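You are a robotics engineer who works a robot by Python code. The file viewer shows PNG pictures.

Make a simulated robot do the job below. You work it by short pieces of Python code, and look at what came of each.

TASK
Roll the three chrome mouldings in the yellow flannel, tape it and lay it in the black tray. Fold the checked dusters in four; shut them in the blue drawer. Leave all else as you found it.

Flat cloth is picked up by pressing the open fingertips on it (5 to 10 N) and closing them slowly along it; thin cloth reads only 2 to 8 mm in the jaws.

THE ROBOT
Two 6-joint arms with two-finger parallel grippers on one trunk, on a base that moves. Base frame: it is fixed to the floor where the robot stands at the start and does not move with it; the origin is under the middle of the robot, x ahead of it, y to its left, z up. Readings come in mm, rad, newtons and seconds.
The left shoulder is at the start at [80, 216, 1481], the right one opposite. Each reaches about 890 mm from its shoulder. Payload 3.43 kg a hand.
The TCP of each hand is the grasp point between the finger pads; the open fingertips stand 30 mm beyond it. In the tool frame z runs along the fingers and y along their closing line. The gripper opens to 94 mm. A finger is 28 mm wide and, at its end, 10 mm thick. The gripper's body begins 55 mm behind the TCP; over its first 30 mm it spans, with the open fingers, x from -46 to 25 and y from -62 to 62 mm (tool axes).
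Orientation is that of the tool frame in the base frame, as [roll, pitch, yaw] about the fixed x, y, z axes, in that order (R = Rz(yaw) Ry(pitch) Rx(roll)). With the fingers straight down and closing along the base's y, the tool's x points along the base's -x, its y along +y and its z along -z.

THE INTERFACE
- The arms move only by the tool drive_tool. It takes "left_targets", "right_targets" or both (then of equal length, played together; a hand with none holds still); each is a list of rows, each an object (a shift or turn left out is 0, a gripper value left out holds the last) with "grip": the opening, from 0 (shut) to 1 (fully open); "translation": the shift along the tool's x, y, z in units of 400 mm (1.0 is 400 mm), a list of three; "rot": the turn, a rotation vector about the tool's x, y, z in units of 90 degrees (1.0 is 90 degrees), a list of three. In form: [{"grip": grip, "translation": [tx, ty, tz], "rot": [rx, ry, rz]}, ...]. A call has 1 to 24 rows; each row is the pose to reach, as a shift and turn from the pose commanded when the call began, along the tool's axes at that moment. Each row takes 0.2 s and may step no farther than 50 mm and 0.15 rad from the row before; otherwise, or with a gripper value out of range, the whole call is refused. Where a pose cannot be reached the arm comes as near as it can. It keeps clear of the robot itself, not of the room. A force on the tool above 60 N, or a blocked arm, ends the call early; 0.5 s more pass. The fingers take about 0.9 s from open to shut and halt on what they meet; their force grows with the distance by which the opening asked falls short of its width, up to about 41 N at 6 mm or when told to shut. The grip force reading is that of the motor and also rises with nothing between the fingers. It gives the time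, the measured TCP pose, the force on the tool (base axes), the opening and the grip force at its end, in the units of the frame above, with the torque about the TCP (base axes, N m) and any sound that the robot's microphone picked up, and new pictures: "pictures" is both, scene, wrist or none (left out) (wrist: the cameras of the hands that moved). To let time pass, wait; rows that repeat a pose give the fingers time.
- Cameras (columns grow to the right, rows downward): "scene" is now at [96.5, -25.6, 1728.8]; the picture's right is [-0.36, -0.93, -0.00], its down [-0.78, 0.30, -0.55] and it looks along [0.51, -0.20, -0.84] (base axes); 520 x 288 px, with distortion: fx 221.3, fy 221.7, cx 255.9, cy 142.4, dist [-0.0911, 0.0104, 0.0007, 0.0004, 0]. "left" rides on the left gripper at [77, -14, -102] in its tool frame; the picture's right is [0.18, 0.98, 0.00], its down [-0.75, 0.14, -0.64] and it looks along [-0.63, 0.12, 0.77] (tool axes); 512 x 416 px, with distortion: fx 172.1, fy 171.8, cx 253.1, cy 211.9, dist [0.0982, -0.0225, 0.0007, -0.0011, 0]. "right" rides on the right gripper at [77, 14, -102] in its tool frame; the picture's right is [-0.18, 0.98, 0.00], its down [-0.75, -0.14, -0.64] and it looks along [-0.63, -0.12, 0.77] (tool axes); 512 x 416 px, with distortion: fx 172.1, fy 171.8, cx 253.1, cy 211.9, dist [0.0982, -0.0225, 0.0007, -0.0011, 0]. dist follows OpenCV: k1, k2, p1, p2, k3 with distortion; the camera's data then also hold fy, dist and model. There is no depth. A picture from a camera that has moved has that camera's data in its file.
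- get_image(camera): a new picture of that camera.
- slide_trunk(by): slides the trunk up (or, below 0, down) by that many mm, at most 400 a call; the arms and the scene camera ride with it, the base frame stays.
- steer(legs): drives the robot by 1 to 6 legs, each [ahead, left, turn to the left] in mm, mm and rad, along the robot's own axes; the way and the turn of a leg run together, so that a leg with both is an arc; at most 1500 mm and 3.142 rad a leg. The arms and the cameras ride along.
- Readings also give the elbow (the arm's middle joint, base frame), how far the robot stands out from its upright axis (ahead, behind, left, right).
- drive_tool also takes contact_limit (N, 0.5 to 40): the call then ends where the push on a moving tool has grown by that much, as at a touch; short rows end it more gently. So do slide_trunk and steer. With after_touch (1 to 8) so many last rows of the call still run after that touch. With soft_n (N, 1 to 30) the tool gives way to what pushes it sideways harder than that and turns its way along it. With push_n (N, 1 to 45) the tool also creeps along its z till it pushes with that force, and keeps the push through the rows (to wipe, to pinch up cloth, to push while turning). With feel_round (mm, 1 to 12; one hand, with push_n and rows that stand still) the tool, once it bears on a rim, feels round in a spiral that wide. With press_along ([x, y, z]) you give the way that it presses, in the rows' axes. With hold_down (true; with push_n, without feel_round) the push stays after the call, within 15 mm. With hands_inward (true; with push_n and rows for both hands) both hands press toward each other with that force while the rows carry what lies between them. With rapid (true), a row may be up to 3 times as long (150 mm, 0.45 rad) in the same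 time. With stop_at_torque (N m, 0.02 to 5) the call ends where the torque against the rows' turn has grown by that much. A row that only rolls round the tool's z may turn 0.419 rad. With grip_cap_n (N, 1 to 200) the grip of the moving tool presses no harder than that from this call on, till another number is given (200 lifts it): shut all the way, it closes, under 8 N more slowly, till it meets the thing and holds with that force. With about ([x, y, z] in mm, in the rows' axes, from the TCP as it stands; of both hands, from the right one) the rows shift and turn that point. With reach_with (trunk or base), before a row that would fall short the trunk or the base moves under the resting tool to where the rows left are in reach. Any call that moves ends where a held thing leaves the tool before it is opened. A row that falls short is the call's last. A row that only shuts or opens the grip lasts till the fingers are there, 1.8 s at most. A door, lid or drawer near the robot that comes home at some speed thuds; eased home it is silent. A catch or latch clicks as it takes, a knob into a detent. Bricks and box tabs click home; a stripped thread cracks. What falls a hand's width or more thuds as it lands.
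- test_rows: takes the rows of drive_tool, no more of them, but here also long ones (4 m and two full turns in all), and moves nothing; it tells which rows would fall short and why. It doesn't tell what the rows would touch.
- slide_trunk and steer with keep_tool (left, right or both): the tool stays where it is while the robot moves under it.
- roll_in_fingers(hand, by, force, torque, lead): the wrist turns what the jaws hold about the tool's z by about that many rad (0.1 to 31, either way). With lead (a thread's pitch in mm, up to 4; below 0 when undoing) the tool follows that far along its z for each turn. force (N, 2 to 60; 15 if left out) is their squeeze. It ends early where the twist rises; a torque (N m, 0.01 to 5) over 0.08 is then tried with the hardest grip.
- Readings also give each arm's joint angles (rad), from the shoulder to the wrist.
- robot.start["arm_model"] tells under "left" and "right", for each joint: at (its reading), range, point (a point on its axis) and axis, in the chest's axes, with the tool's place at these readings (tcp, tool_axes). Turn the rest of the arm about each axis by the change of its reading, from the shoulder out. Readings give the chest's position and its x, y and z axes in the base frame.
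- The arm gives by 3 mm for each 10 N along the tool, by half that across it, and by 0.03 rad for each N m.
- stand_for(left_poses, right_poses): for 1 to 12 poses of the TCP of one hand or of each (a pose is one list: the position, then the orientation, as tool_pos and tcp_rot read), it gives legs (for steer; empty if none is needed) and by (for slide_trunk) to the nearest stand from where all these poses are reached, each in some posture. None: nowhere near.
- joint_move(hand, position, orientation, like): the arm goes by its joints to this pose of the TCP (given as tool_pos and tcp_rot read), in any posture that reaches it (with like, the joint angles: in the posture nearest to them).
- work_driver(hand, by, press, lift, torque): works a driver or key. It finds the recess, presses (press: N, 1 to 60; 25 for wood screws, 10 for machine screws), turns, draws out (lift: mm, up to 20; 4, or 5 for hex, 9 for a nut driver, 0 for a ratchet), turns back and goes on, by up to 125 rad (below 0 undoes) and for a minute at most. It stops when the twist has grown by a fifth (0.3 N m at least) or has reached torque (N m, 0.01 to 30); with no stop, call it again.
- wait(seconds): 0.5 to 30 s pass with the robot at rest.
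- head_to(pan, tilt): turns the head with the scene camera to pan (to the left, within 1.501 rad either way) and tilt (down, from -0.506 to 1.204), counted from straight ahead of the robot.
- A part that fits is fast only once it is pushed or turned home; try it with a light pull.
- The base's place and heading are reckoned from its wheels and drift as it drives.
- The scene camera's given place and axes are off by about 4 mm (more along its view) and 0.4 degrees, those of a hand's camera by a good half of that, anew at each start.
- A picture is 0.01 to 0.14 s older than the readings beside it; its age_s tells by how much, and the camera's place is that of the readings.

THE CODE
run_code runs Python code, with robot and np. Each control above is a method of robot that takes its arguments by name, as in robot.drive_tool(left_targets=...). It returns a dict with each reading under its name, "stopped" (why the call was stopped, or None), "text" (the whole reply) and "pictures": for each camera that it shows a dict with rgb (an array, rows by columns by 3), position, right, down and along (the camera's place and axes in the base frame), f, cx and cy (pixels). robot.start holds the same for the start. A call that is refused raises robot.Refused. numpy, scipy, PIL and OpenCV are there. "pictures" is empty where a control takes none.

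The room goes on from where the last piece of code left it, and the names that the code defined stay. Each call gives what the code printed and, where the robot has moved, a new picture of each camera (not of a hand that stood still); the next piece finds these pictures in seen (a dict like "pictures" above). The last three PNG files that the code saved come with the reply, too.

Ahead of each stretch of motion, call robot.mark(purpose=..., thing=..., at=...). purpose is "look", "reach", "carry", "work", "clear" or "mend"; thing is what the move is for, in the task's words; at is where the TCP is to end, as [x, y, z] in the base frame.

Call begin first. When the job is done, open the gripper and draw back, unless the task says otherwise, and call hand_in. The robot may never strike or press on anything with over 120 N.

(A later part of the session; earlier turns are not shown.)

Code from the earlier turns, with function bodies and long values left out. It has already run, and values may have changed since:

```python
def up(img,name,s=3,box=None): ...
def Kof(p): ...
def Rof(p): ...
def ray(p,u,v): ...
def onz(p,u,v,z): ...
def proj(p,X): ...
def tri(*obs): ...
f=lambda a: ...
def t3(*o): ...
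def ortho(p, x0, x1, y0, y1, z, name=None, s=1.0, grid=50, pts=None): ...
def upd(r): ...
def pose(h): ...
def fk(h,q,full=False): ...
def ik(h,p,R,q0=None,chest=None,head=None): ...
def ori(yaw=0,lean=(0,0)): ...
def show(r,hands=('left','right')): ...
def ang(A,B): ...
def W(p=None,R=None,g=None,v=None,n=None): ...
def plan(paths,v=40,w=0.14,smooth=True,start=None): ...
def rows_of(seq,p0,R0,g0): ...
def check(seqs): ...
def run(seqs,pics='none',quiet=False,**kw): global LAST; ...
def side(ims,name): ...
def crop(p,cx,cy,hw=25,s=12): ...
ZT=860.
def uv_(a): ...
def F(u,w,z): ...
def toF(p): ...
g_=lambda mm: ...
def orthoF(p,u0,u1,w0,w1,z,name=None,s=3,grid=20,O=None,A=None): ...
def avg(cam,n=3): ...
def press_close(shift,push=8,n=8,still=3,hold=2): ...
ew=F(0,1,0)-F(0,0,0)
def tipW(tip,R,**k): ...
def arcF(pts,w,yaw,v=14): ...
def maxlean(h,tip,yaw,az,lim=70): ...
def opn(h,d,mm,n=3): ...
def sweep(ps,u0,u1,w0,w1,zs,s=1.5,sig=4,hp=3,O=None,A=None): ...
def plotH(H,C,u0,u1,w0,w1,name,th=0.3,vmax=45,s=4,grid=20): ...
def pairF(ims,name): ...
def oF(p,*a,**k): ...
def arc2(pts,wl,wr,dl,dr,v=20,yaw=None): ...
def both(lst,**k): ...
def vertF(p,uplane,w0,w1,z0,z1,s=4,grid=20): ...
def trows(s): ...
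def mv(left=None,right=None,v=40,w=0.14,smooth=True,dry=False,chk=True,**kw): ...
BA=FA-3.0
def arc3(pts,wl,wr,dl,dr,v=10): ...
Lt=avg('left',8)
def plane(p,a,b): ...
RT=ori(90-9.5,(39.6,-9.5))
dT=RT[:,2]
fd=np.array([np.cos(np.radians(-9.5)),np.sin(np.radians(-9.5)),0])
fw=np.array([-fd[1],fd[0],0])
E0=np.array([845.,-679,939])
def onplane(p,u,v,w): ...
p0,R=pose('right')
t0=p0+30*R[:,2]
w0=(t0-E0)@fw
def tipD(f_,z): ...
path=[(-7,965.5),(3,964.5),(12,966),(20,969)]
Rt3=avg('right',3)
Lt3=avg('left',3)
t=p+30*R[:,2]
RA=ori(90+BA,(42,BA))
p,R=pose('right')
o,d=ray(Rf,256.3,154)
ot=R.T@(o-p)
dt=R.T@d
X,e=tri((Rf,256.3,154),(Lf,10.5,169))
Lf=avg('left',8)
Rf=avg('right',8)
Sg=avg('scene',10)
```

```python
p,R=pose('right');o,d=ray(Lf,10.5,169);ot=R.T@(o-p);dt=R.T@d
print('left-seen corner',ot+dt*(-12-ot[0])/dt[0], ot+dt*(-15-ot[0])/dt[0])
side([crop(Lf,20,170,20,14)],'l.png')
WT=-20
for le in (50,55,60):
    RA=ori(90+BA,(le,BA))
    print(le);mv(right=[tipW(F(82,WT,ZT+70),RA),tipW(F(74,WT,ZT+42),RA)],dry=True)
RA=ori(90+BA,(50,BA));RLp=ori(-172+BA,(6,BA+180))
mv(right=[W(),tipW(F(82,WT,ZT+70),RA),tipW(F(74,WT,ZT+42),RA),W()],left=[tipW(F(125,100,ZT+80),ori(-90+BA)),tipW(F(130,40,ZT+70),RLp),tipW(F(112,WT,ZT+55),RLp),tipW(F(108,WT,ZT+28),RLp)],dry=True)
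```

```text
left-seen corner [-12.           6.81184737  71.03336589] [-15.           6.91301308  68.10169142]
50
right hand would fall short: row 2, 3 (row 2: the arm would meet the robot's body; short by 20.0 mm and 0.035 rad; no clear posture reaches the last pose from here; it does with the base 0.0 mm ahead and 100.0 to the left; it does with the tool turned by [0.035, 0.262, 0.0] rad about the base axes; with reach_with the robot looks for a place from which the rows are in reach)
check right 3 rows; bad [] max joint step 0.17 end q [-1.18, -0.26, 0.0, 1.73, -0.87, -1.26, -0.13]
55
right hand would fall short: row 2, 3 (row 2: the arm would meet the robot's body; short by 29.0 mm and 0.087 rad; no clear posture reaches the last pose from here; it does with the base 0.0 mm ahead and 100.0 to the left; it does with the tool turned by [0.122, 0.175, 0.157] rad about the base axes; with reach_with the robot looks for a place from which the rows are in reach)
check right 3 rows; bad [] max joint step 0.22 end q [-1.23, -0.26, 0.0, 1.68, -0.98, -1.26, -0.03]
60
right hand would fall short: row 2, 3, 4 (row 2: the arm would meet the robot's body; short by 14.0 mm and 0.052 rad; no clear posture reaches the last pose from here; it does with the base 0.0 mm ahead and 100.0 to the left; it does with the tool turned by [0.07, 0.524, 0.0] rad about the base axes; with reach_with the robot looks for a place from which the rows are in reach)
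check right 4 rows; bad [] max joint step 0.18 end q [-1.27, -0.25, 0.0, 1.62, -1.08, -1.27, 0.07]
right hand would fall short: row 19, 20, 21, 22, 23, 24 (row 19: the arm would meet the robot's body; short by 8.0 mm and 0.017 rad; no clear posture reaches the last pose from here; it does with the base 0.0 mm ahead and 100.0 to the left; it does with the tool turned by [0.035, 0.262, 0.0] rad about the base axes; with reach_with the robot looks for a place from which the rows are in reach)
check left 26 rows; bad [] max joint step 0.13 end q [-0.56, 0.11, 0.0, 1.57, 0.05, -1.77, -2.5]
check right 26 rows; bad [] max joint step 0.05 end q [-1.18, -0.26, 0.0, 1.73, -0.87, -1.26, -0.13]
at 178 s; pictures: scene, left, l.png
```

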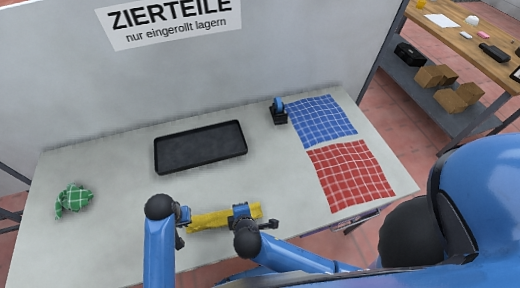

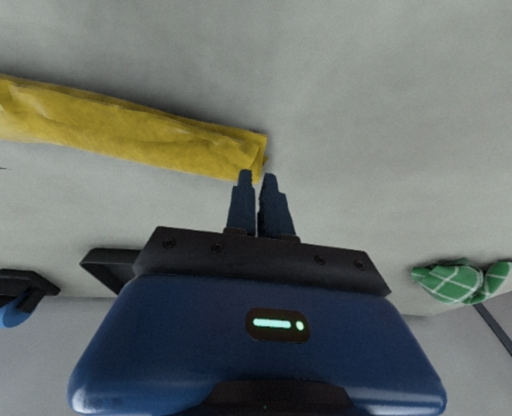

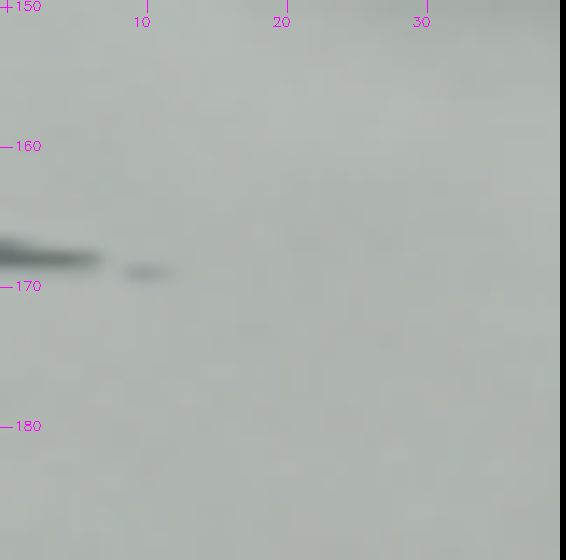

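```python
for WT in (-20,-30,-40,-50):
    for le in (34,38,42,46):
        RA=ori(90+BA,(le,BA))
        s=plan({'right':[tipW(F(86,WT,ZT+66),RA),tipW(F(72,WT,ZT+42),RA),tipW(F(62,WT-10,ZT+56),RA)]})
        print(WT,le,trows(s)[:70])
```

```text
-20 34 every row is in reach
-20 38 every row is in reach
-20 42 right hand would fall short: row 3, 4 (row 3: the arm would meet the r
-20 46 right hand would fall short: row 2, 3, 4 (row 2: the arm would meet th
-30 34 every row is in reach
-30 38 every row is in reach
-30 42 right hand would fall short: row 4 (row 4: the arm would meet the robo
-30 46 right hand would fall short: row 3, 4 (row 3: the arm would meet the r
-40 34 every row is in reach
-40 38 every row is in reach
-40 42 every row is in reach
-40 46 right hand would fall short: row 3, 4 (row 3: the arm would meet the r
-50 34 every row is in reach
-50 38 every row is in reach
-50 42 every row is in reach
-50 46 right hand would fall short: row 4 (row 4: the arm would meet the robo
at 178 s; pictures: scene
```

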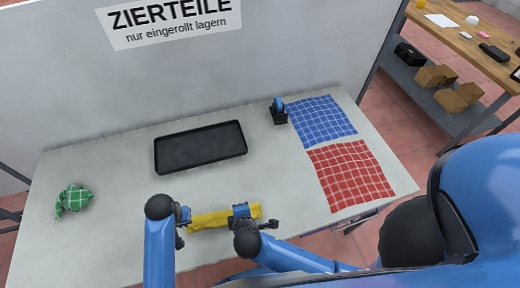

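```python
robot.mark(purpose='carry',thing='tape',at=F(52,-12,918).tolist())
r=robot.steer(legs=[[-110,0,0]],keep_tool='both');show(r);print(r['robot x, y, heading'],r['chest position'])
WT=-12
RA=ori(90+BA,(60,BA));RLp=ori(-165+BA,(0,0))
a=dict(right=[tipW(F(86,-45,ZT+88),ori(90+BA,(52,BA))),tipW(F(78,WT,ZT+68),RA)],left=[tipW(F(120,118,ZT+78),ori(-85+BA),g=0),tipW(F(150,70,ZT+72),RLp)])
mv(**a,dry=True)
b=dict(right=a['right']+[tipW(F(74,WT,ZT+44),RA),W(),W()],left=a['left']+[tipW(F(135,20,ZT+60),RLp),tipW(F(108,WT,ZT+48),RLp),tipW(F(106,WT,ZT+28),RLp)])
mv(**b,dry=True)
```

```text
t 181.0 stopped: None
  left [480.0, -136.5, 964.7] [-3.142, 0.107, 3.014] F [-0.9, 0.1, 0.5] open 5.1 gf 0.0 q [-0.14, 0.11, 0.0, 1.72, -0.01, -1.72, 0.08]
  right [442.3, -339.1, 989.1] [-2.412, 0.003, -1.7] F [-2.3, -2.2, 3.5] open 5.1 gf 41.3 q [-0.62, -0.14, 0.0, 1.9, -0.47, -1.2, -0.84]
[-23.7, -265.8, -0.062] [-19.3, -264.7, 1480.4]
every row is in reach
check left 21 rows; bad [] max joint step 0.14 end q [-0.25, 0.36, 0.0, 1.37, -0.0, -1.73, -2.7]
check right 21 rows; bad [] max joint step 0.04 end q [-0.91, -0.11, 0.0, 1.57, -1.02, -1.01, -0.22]
every row is in reach
check left 26 rows; bad [] max joint step 0.14 end q [-0.44, 0.31, 0.0, 1.3, -0.0, -1.61, -2.5]
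check right 26 rows; bad [] max joint step 0.05 end q [-0.92, -0.1, 0.0, 1.48, -1.06, -0.98, -0.13]
at 181 s; pictures: scene
```

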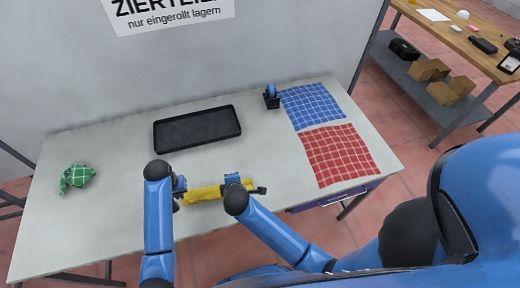

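```python
RLp=ori(-175+BA)
r=mv(right=[tipW(F(84,-45,ZT+86),ori(90+BA,(52,BA))),tipW(F(76,WT,ZT+66),RA)],left=[tipW(F(120,118,ZT+78),ori(-90+BA),g=0),tipW(F(145,55,ZT+70),RLp)])
Lf=avg('left',5);Rf=avg('right',5)
up(Lf['rgb'],'l.png',3);up(Rf['rgb'],'r.png',4,(150,40,420,260))
side([oF(q,20,160,-80,70,880,s=4.5,grid=10) for q in (Lf,Rf)],'o.png')
print('cams',toF(Lf['position']),toF(Rf['position']))
```

```text
t 186.1 stopped: None
  left [524.3, -214.8, 960.6] [-3.138, -0.002, -0.038] F [0.6, 0.4, 0.1] open 0.0 gf 29.9 q [-0.28, 0.35, 0.0, 1.37, -0.0, -1.73, -2.84]
  right [424.2, -272.9, 941.3] [-2.093, -0.004, -1.702] F [-2.0, -2.1, 1.5] open 5.1 gf 41.0 q [-0.92, -0.11, 0.0, 1.56, -1.03, -1.02, -0.21]
  >> left joints allow a turn about the tool's z of: [0.175, -5.76] | right joints allow a turn about the tool's z of: [3.142, -2.793]
cams [ 225.    73.7 1062.8] [-51.1 -80.6 979.7]
at 186 s; pictures: scene, right, left, l.png, r.png, o.png
```

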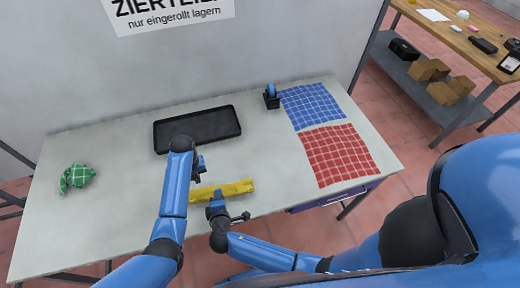

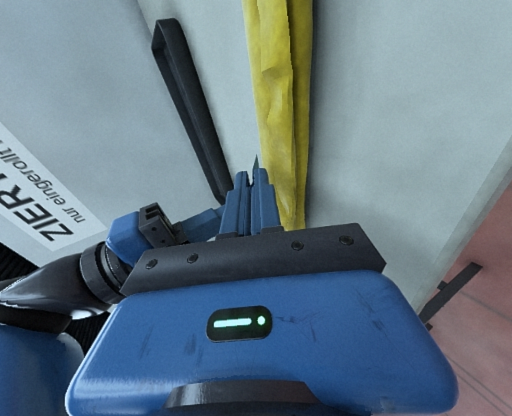

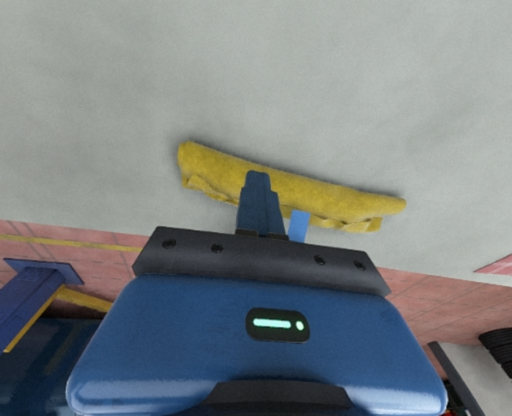

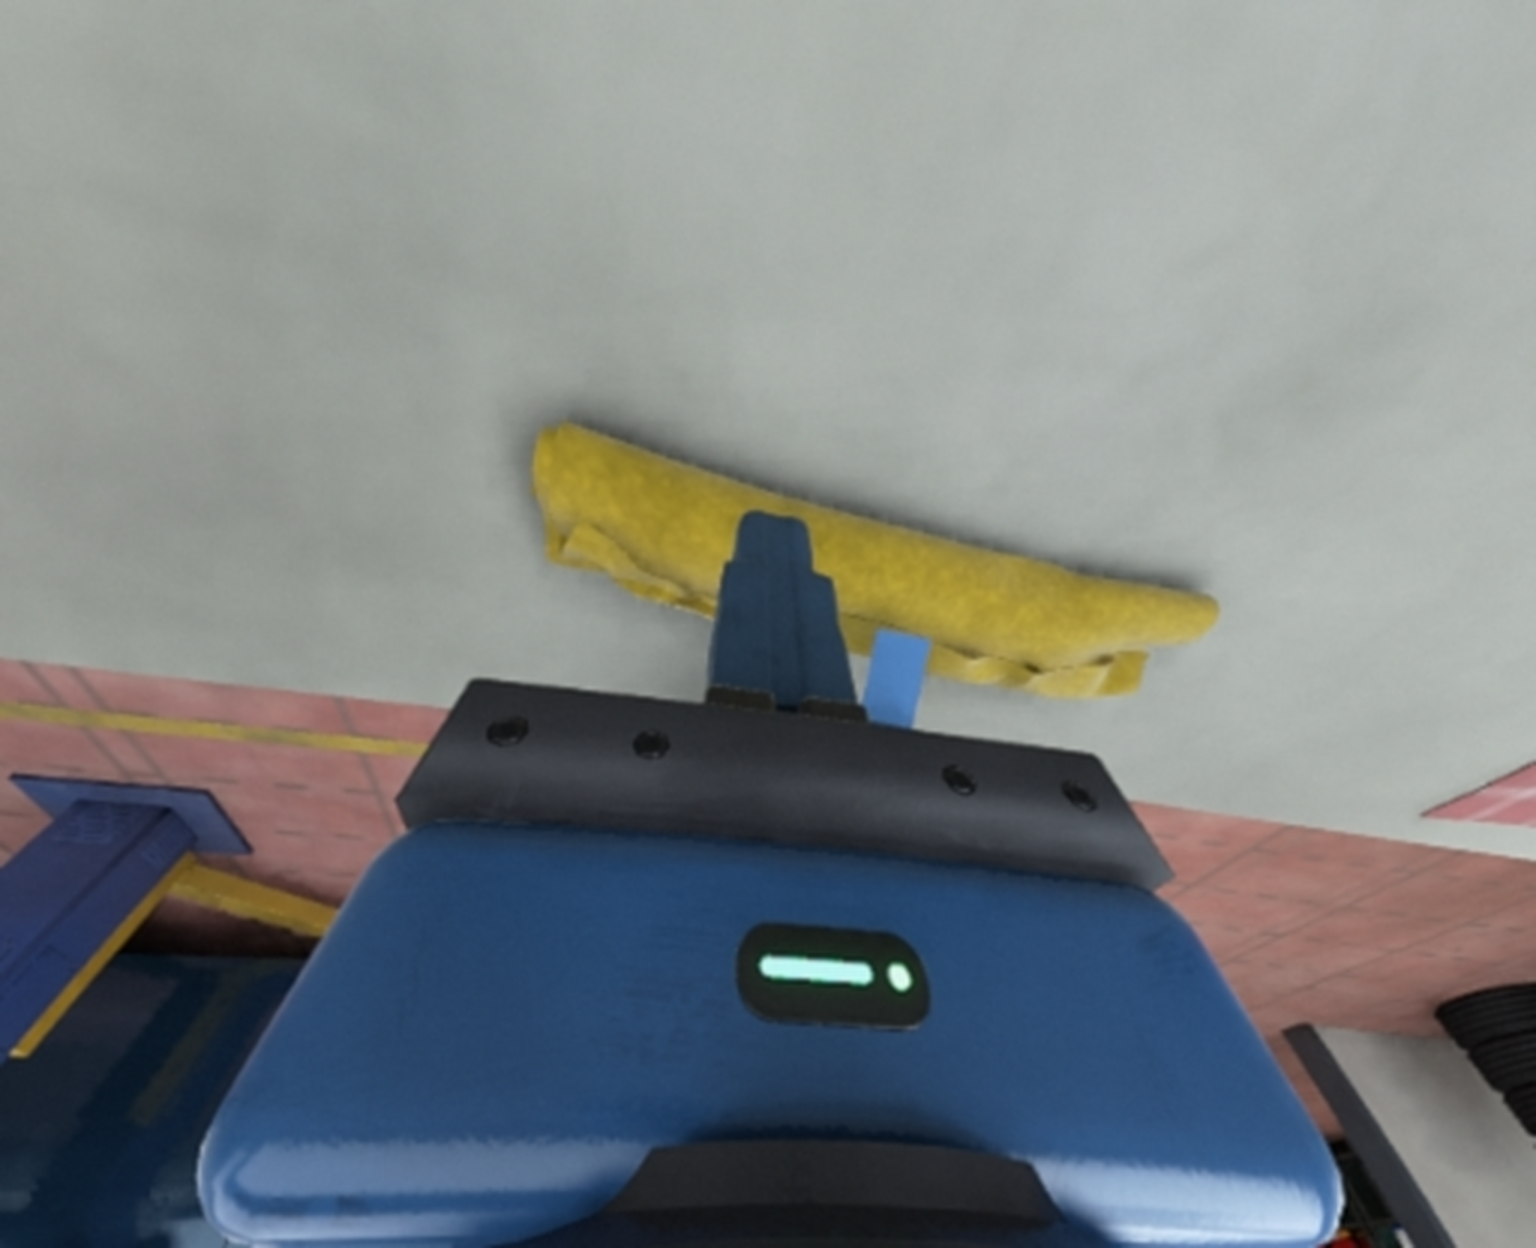

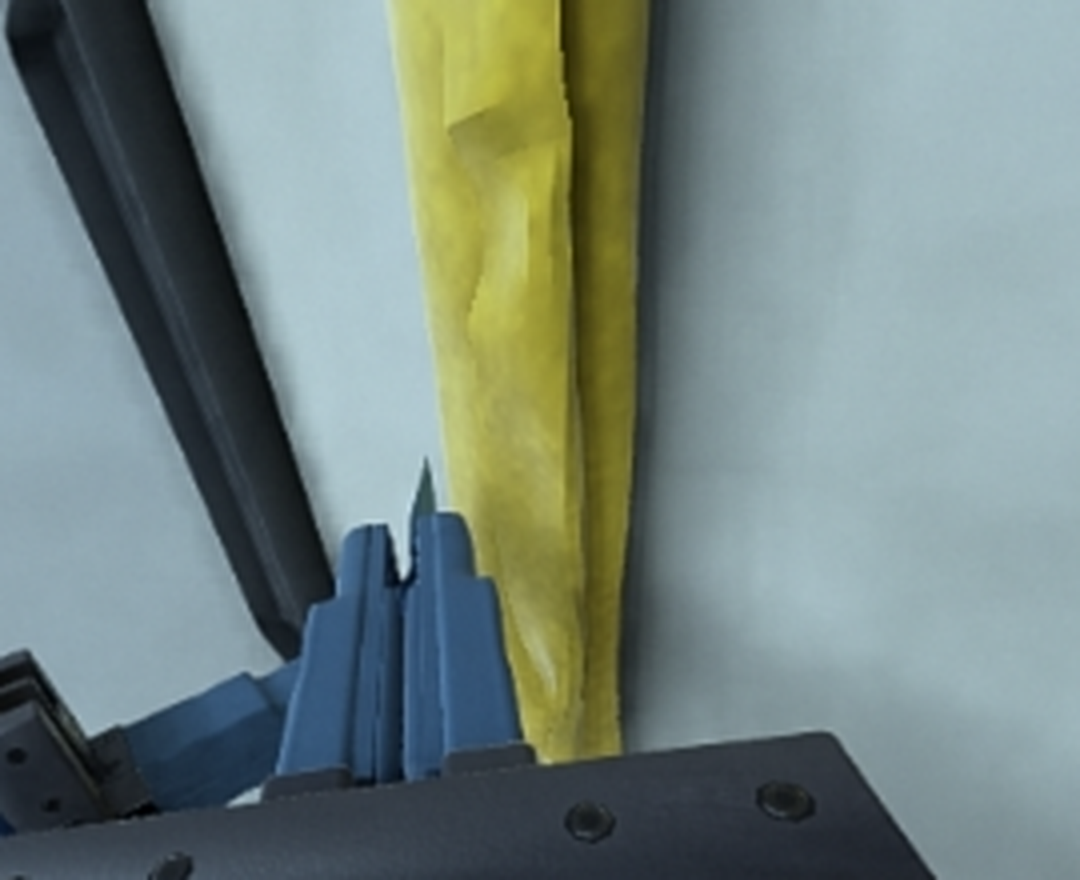

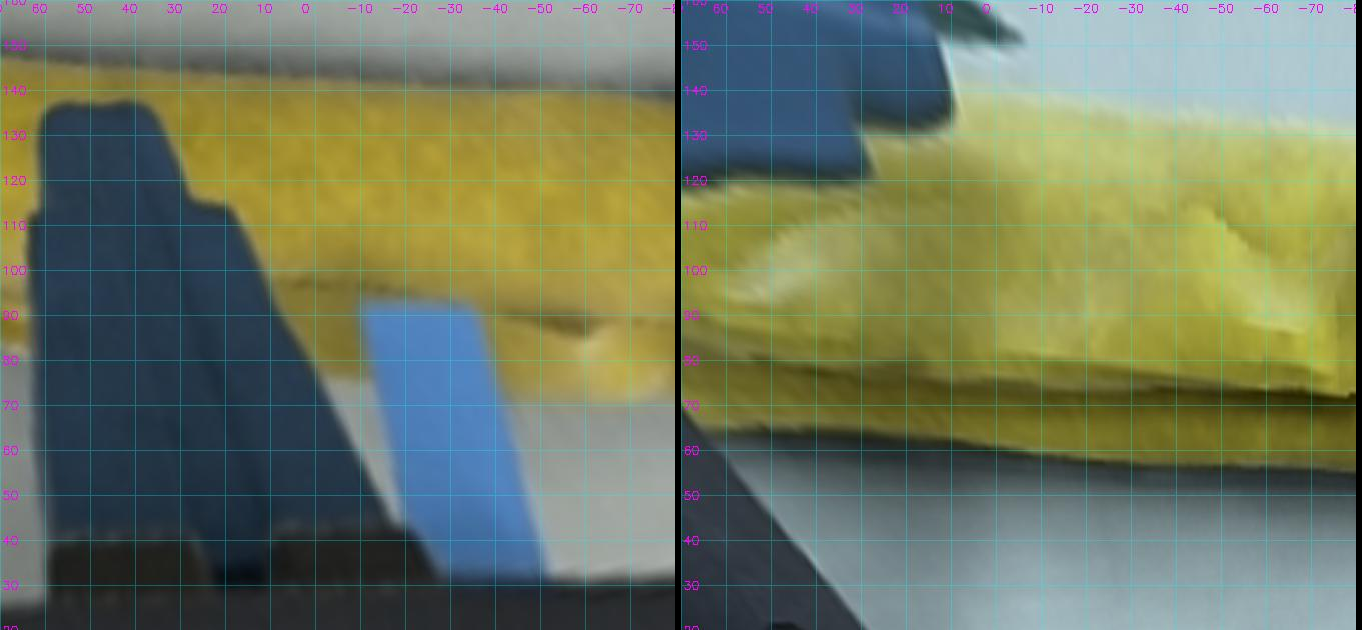

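```python
robot.mark(purpose='work',thing='tape, lay it across the seam',at=F(50,WT,911).tolist())
r=mv(right=[tipW(F(82,WT,ZT+54),RA,v=7),tipW(F(79,WT,ZT+45),RA,v=5),tipW(F(76,WT,ZT+37),RA,v=5)],
     left=[tipW(F(135,25,ZT+66),RLp),tipW(F(122,0,ZT+62),RLp),tipW(F(112,WT,ZT+56),RLp)])
Lf=avg('left',3);Rf=avg('right',3)
side([crop(Lf,270,190,65,6),crop(Rf,255,165,65,6)],'l.png')
```

```text
t 188.0 stopped: None
  left [486.1, -279.7, 946.3] [3.136, 0.002, -0.045] F [1.0, 1.1, -0.4] open 0.0 gf 30.5 q [-0.44, 0.33, 0.0, 1.37, 0.0, -1.69, -2.69]
  right [425.3, -273.4, 912.2] [-2.091, 0.005, -1.693] F [0.6, -1.9, 4.8] open 5.1 gf 41.1 q [-0.92, -0.09, 0.0, 1.45, -1.08, -0.95, -0.11]
  >> left joints allow a turn about the tool's z of: [0.175, -5.585] | right joints allow a turn about the tool's z of: [3.142, -2.793]
at 188 s; pictures: scene, right, left, l.png
```

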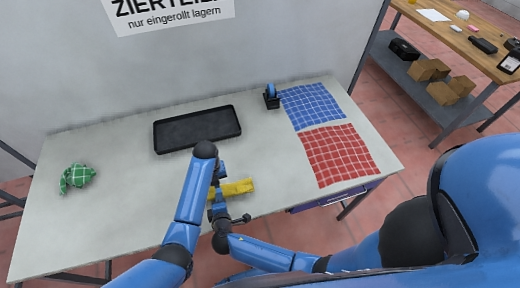

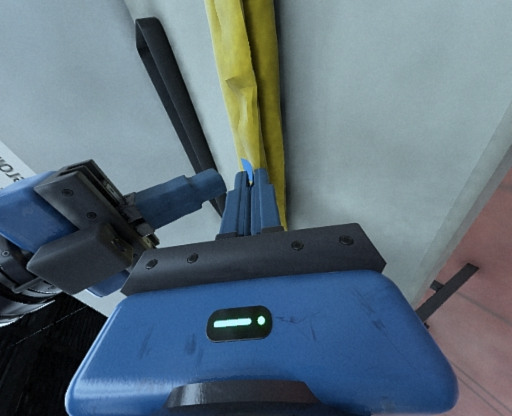

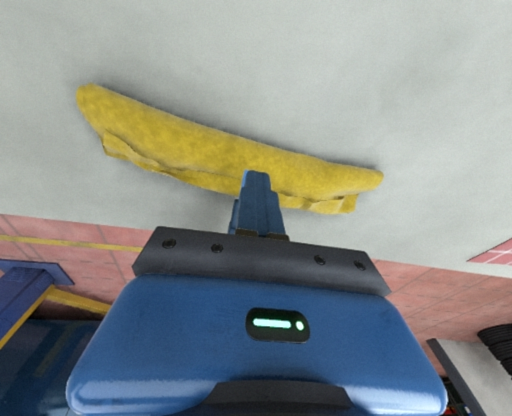

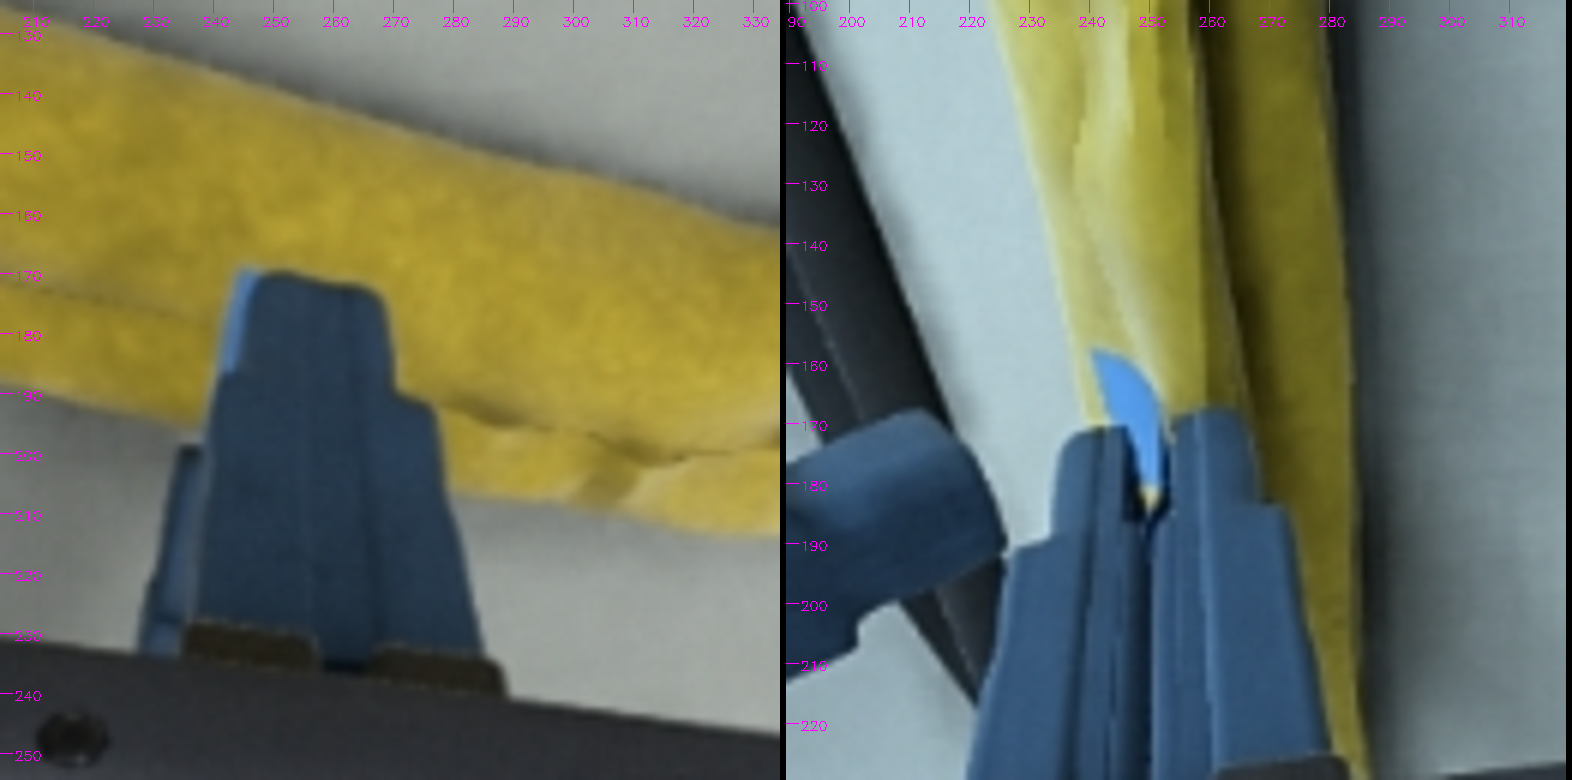

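```python
robot.mark(purpose='work',thing='tape, press it on the flap',at=F(105,WT,915).tolist())
r=mv(left=[tipW(F(106,WT+1,ZT+44),RLp,v=9),tipW(F(105,WT+1,ZT+32),RLp,v=6)],quiet=True)
r=run(plan({'left':[W(n=7)]}),push_n=8)
print(toF(pose('left')[0]))
Lf=avg('left',3);Rf=avg('right',3)
side([crop(Lf,262,175,65,6),crop(Rf,255,165,65,6)],'l.png')
```

```text
t 190.9 stopped: None
  left [480.5, -277.9, 918.2] [-3.138, 0.0, -0.037] F [-2.0, 0.3, 7.8] open 0.0 gf 30.1 q [-0.44, 0.31, 0.0, 1.3, -0.0, -1.61, -2.68]
  >> left joints allow a turn about the tool's z of: [0.175, -5.585]
[105.6 -11.  918.2]
at 191 s; pictures: scene, left, l.png
```

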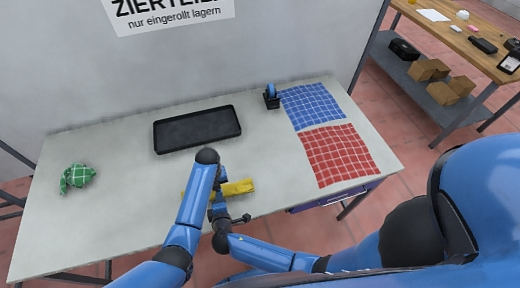

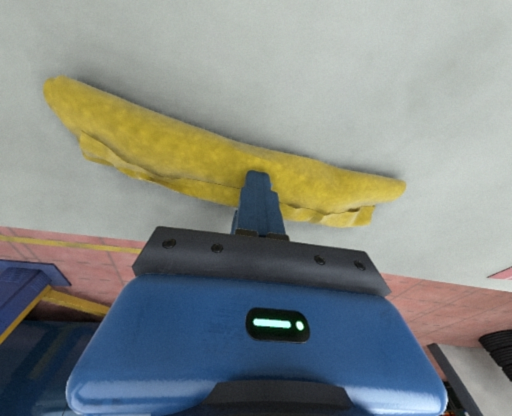

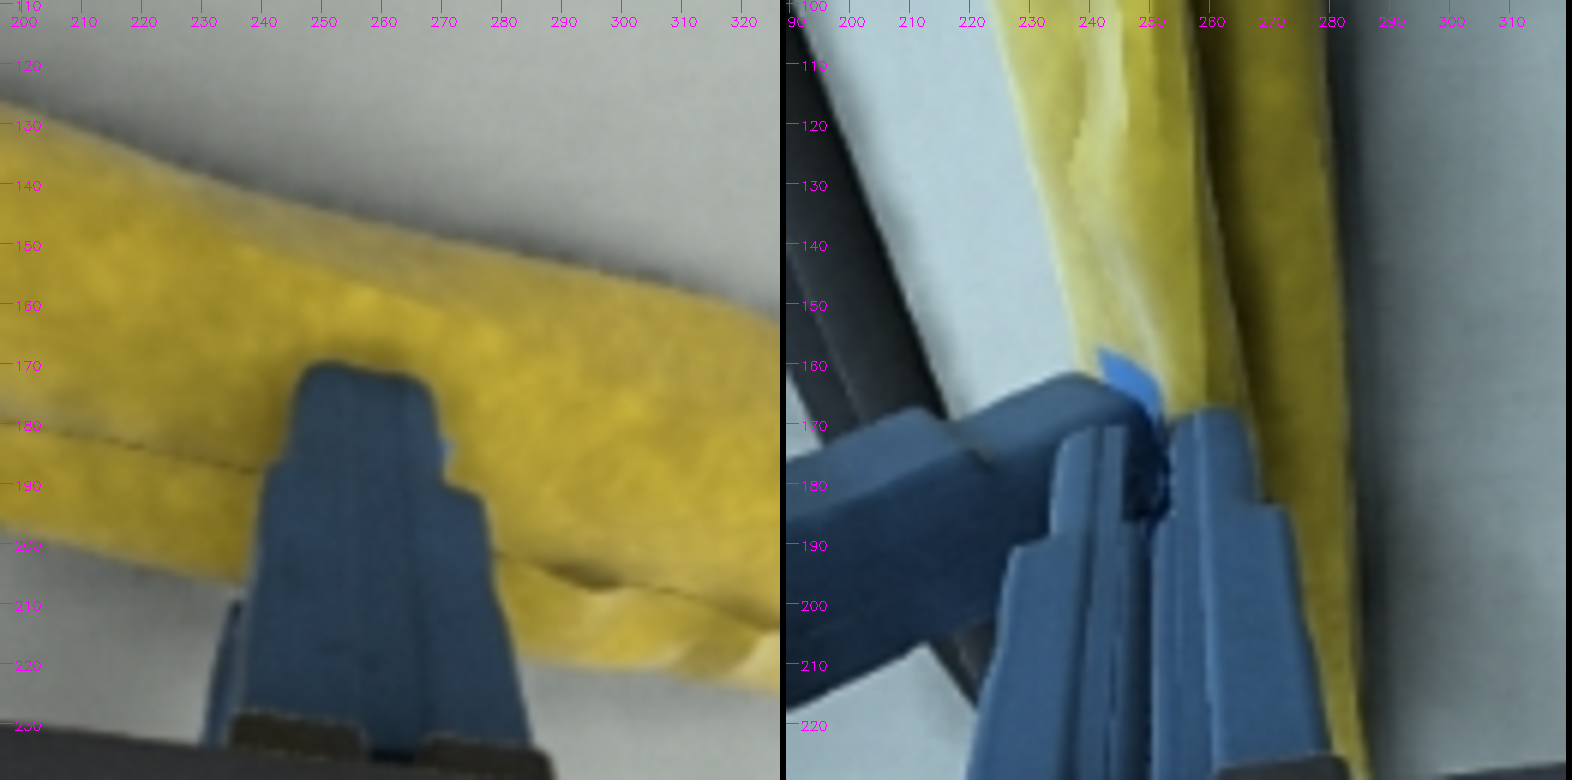

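```python
robot.mark(purpose='clear',thing='tape',at=F(20,WT-10,950).tolist())
p,R=pose('right')
r=mv(right=[W(g=g_(15),n=2),W(n=1),W(p-22*R[:,2]+[0,0,-3],v=8),W(p-45*R[:,2]+[0,0,4],v=14)],smooth=False)
Rf=avg('right',3);i1=crop(Rf,255,150,65,6)
p,R=pose('left')
r=mv(left=[W(p+[0,0,16],v=8),tipW(F(135,45,ZT+66),RLp,v=22)])
Lf=avg('left',3);Rf=avg('right',3)
side([i1,crop(Rf,255,150,65,6)],'r.png');side([crop(Lf,280,185,65,8)],'l.png')
```

```text
t 193.2 stopped: None
  right [386.3, -268.8, 938.8] [-2.096, 0.005, -1.693] F [-1.9, -1.8, 1.4] open 15.0 gf 0.1 q [-1.03, -0.16, 0.0, 1.61, -1.04, -1.09, -0.14]
  >> right joints allow a turn about the tool's z of: [3.142, -2.793]
t 194.9 stopped: None
  left [513.3, -223.5, 953.1] [-3.14, 0.0, -0.037] F [-0.5, -0.7, 0.8] open 0.0 gf 30.1 q [-0.31, 0.33, 0.0, 1.38, -0.0, -1.71, -2.81]
  >> left joints allow a turn about the tool's z of: [0.175, -5.76]
at 195 s; pictures: scene, right, left, r.png, l.png
```

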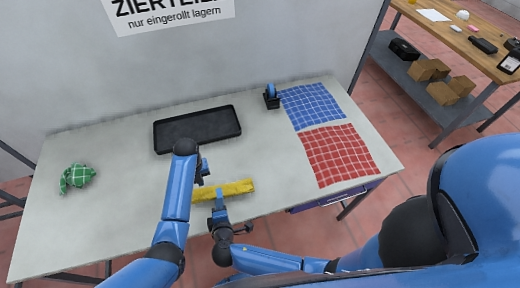

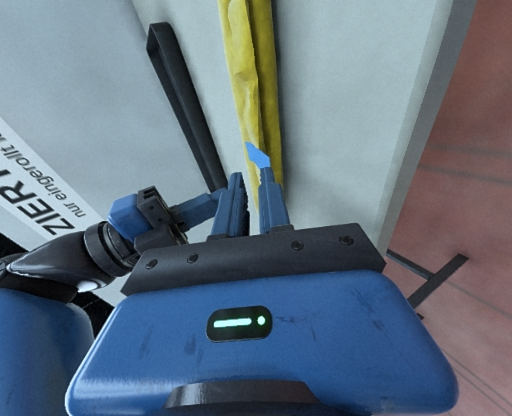

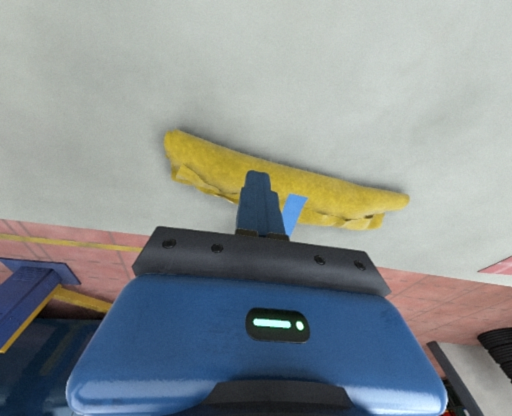

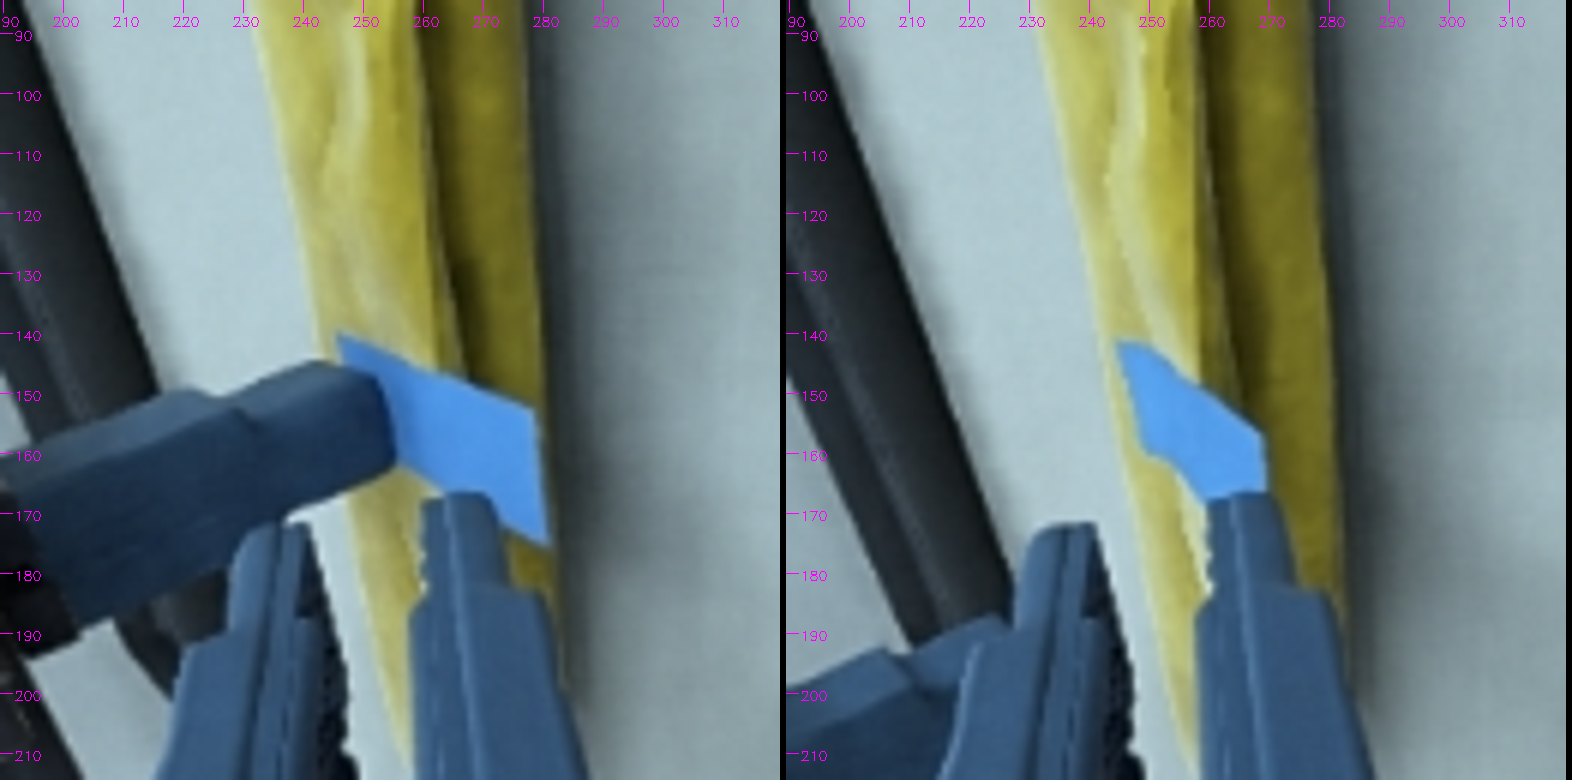

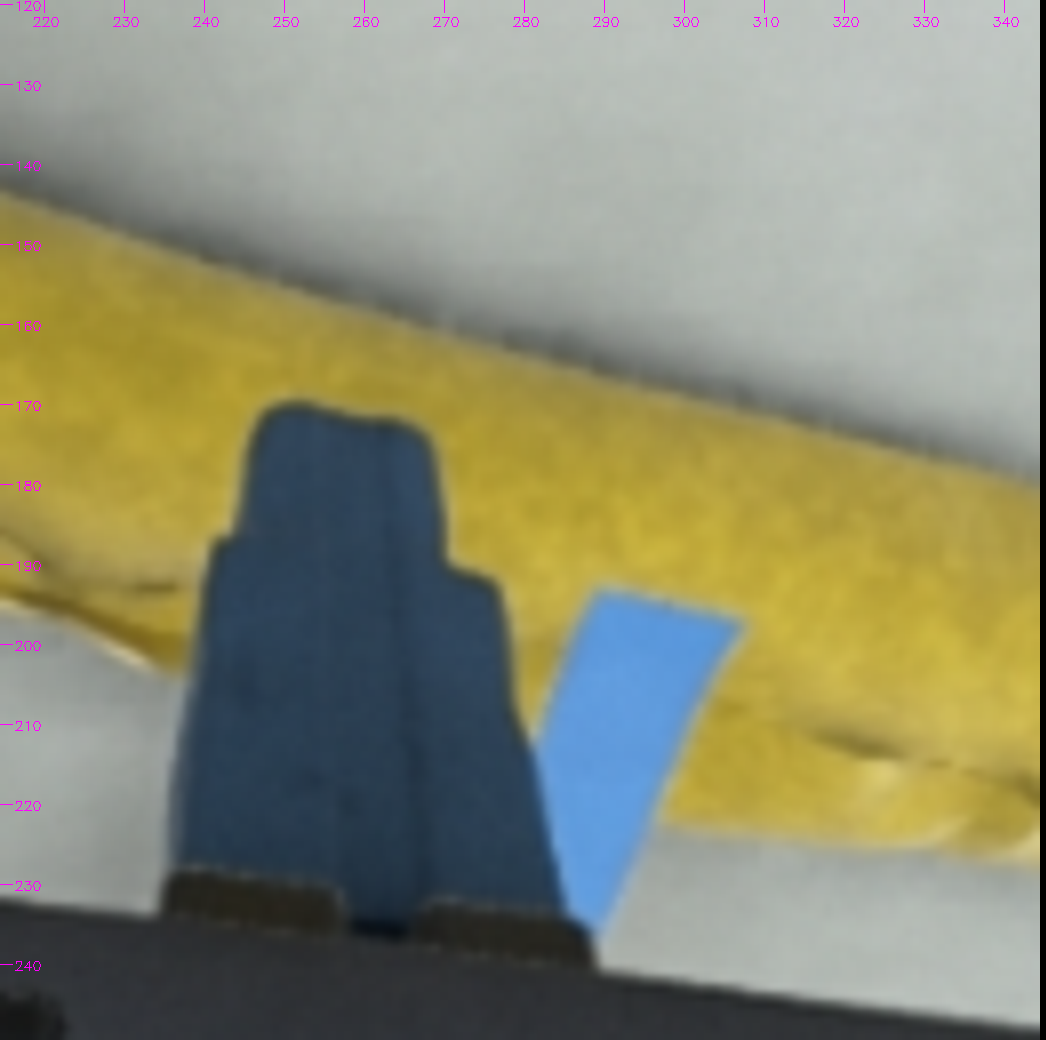

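```python
o,d=ray(Rf,269,157);print('tape end',toF(o+d*((-24-toF(o)[1])/(d@ew))))
RLs=ori(-90+BA,(8,BA-90));RRs=ori(90+BA,(4,BA+90))
robot.mark(purpose='reach',thing='flannel roll',at=F(110,76,896).tolist())
r=mv(left=[tipW(F(110,72,ZT+52),RLs,g=g_(76))],right=[tipW(F(92,-20,ZT+72),RRs,g=g_(66))])
Lf=avg('left',3);Rf=avg('right',3);Sg=avg('scene',4)
side([oF(Lf,20,180,-40,160,876,s=4),oF(Rf,20,180,-170,30,880,s=4)],'o.png')
```

```text
tape end [ 40.7 -24.  901.4]
t 197.5 stopped: None
  left [492.4, -191.8, 941.6] [-3.135, 0.14, 1.443] F [-0.6, 0.4, 1.6] open 76.5 gf 0.0 q [-0.19, 0.23, 0.0, 1.49, 0.14, -1.7, -1.43]
  right [466.5, -288.1, 961.9] [3.142, 0.068, -1.698] F [-0.9, -1.0, 4.2] open 65.9 gf 0.1 q [-0.47, 0.28, 0.0, 1.48, 0.06, -1.73, -1.02]
  >> left joints allow a turn about the tool's z of: [1.571, -4.363] | right joints allow a turn about the tool's z of: [2.618, -1.92]
at 197 s; pictures: scene, right, left, o.png
```

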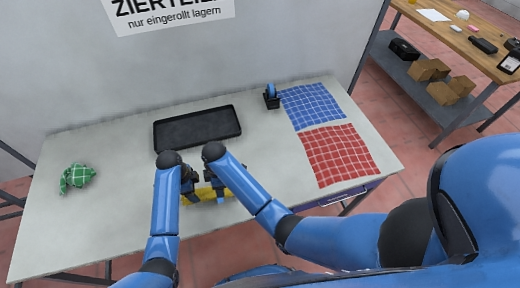

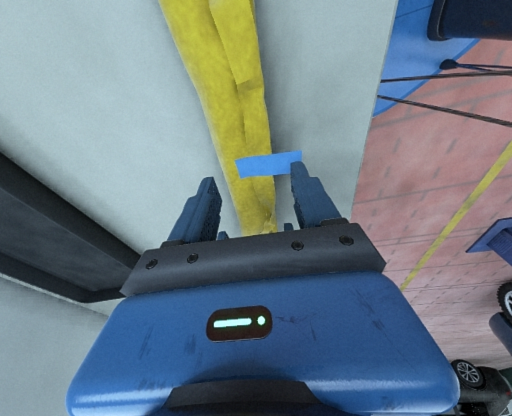

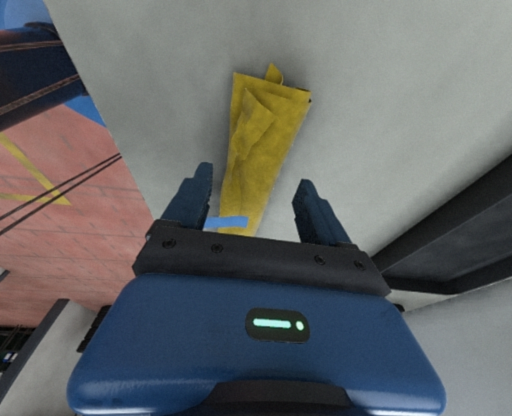

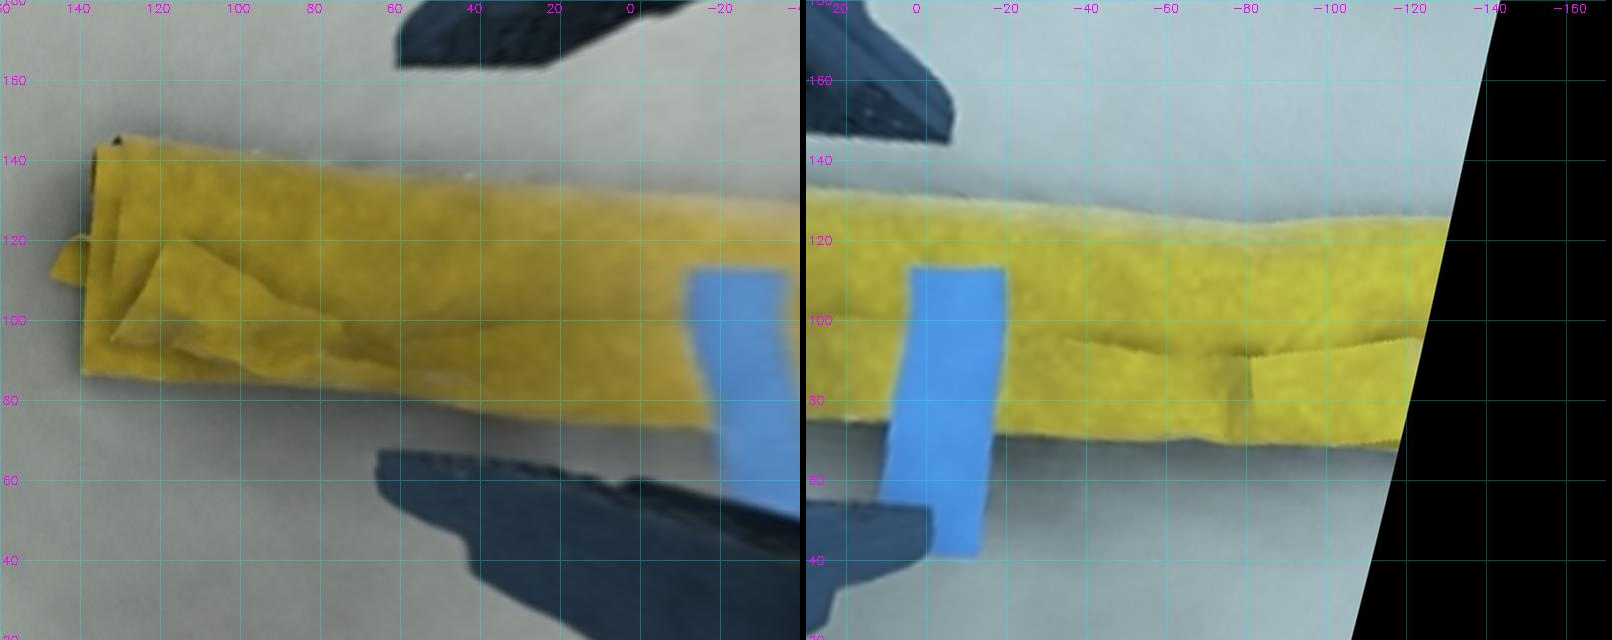

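```python
r=mv(left=[tipW(F(110,68,ZT+5),RLs,v=13),W(g=0,n=5),W(n=1)],grip_cap_n=18,smooth=False)
assert 28<r['left_opening']<58
p,R=pose('left')
robot.mark(purpose='work',thing='tape, wipe it down over the seam',at=F(104,-12,896).tolist())
r=mv(left=[W(p+[0,0,13],v=6)],right=[tipW(F(98,-15,ZT+74),RRs,g=g_(62))])
Lf=avg('left',3);Rf=avg('right',3);Sg=avg('scene',4)
side([oF(Lf,20,180,-60,160,895,s=4),oF(Rf,20,180,-170,50,895,s=4)],'o.png')
up(Rf['rgb'],'r.png',4,(130,0,400,250))
```

```text
t 201.6 stopped: None
  left [490.8, -194.5, 894.9] [3.136, 0.143, 1.44] F [-0.8, -0.3, 1.0] open 44.8 gf 16.3 q [-0.2, 0.23, 0.0, 1.34, 0.14, -1.54, -1.44]
  >> left joints allow a turn about the tool's z of: [1.571, -4.363]
t 202.5 stopped: None
  left [491.2, -194.7, 908.6] [3.138, 0.14, 1.44] F [0.2, -1.0, -0.8] open 44.8 gf 16.4 q [-0.2, 0.22, 0.0, 1.39, 0.14, -1.59, -1.44]
  right [472.0, -284.0, 963.2] [3.141, 0.07, -1.696] F [-0.6, -1.2, 3.4] open 61.8 gf 0.1 q [-0.48, 0.3, 0.0, 1.45, 0.06, -1.72, -1.02]
  >> left joints allow a turn about the tool's z of: [1.571, -4.363] | right joints allow a turn about the tool's z of: [2.443, -1.92]
at 203 s; pictures: scene, right, left, o.png, r.png
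```

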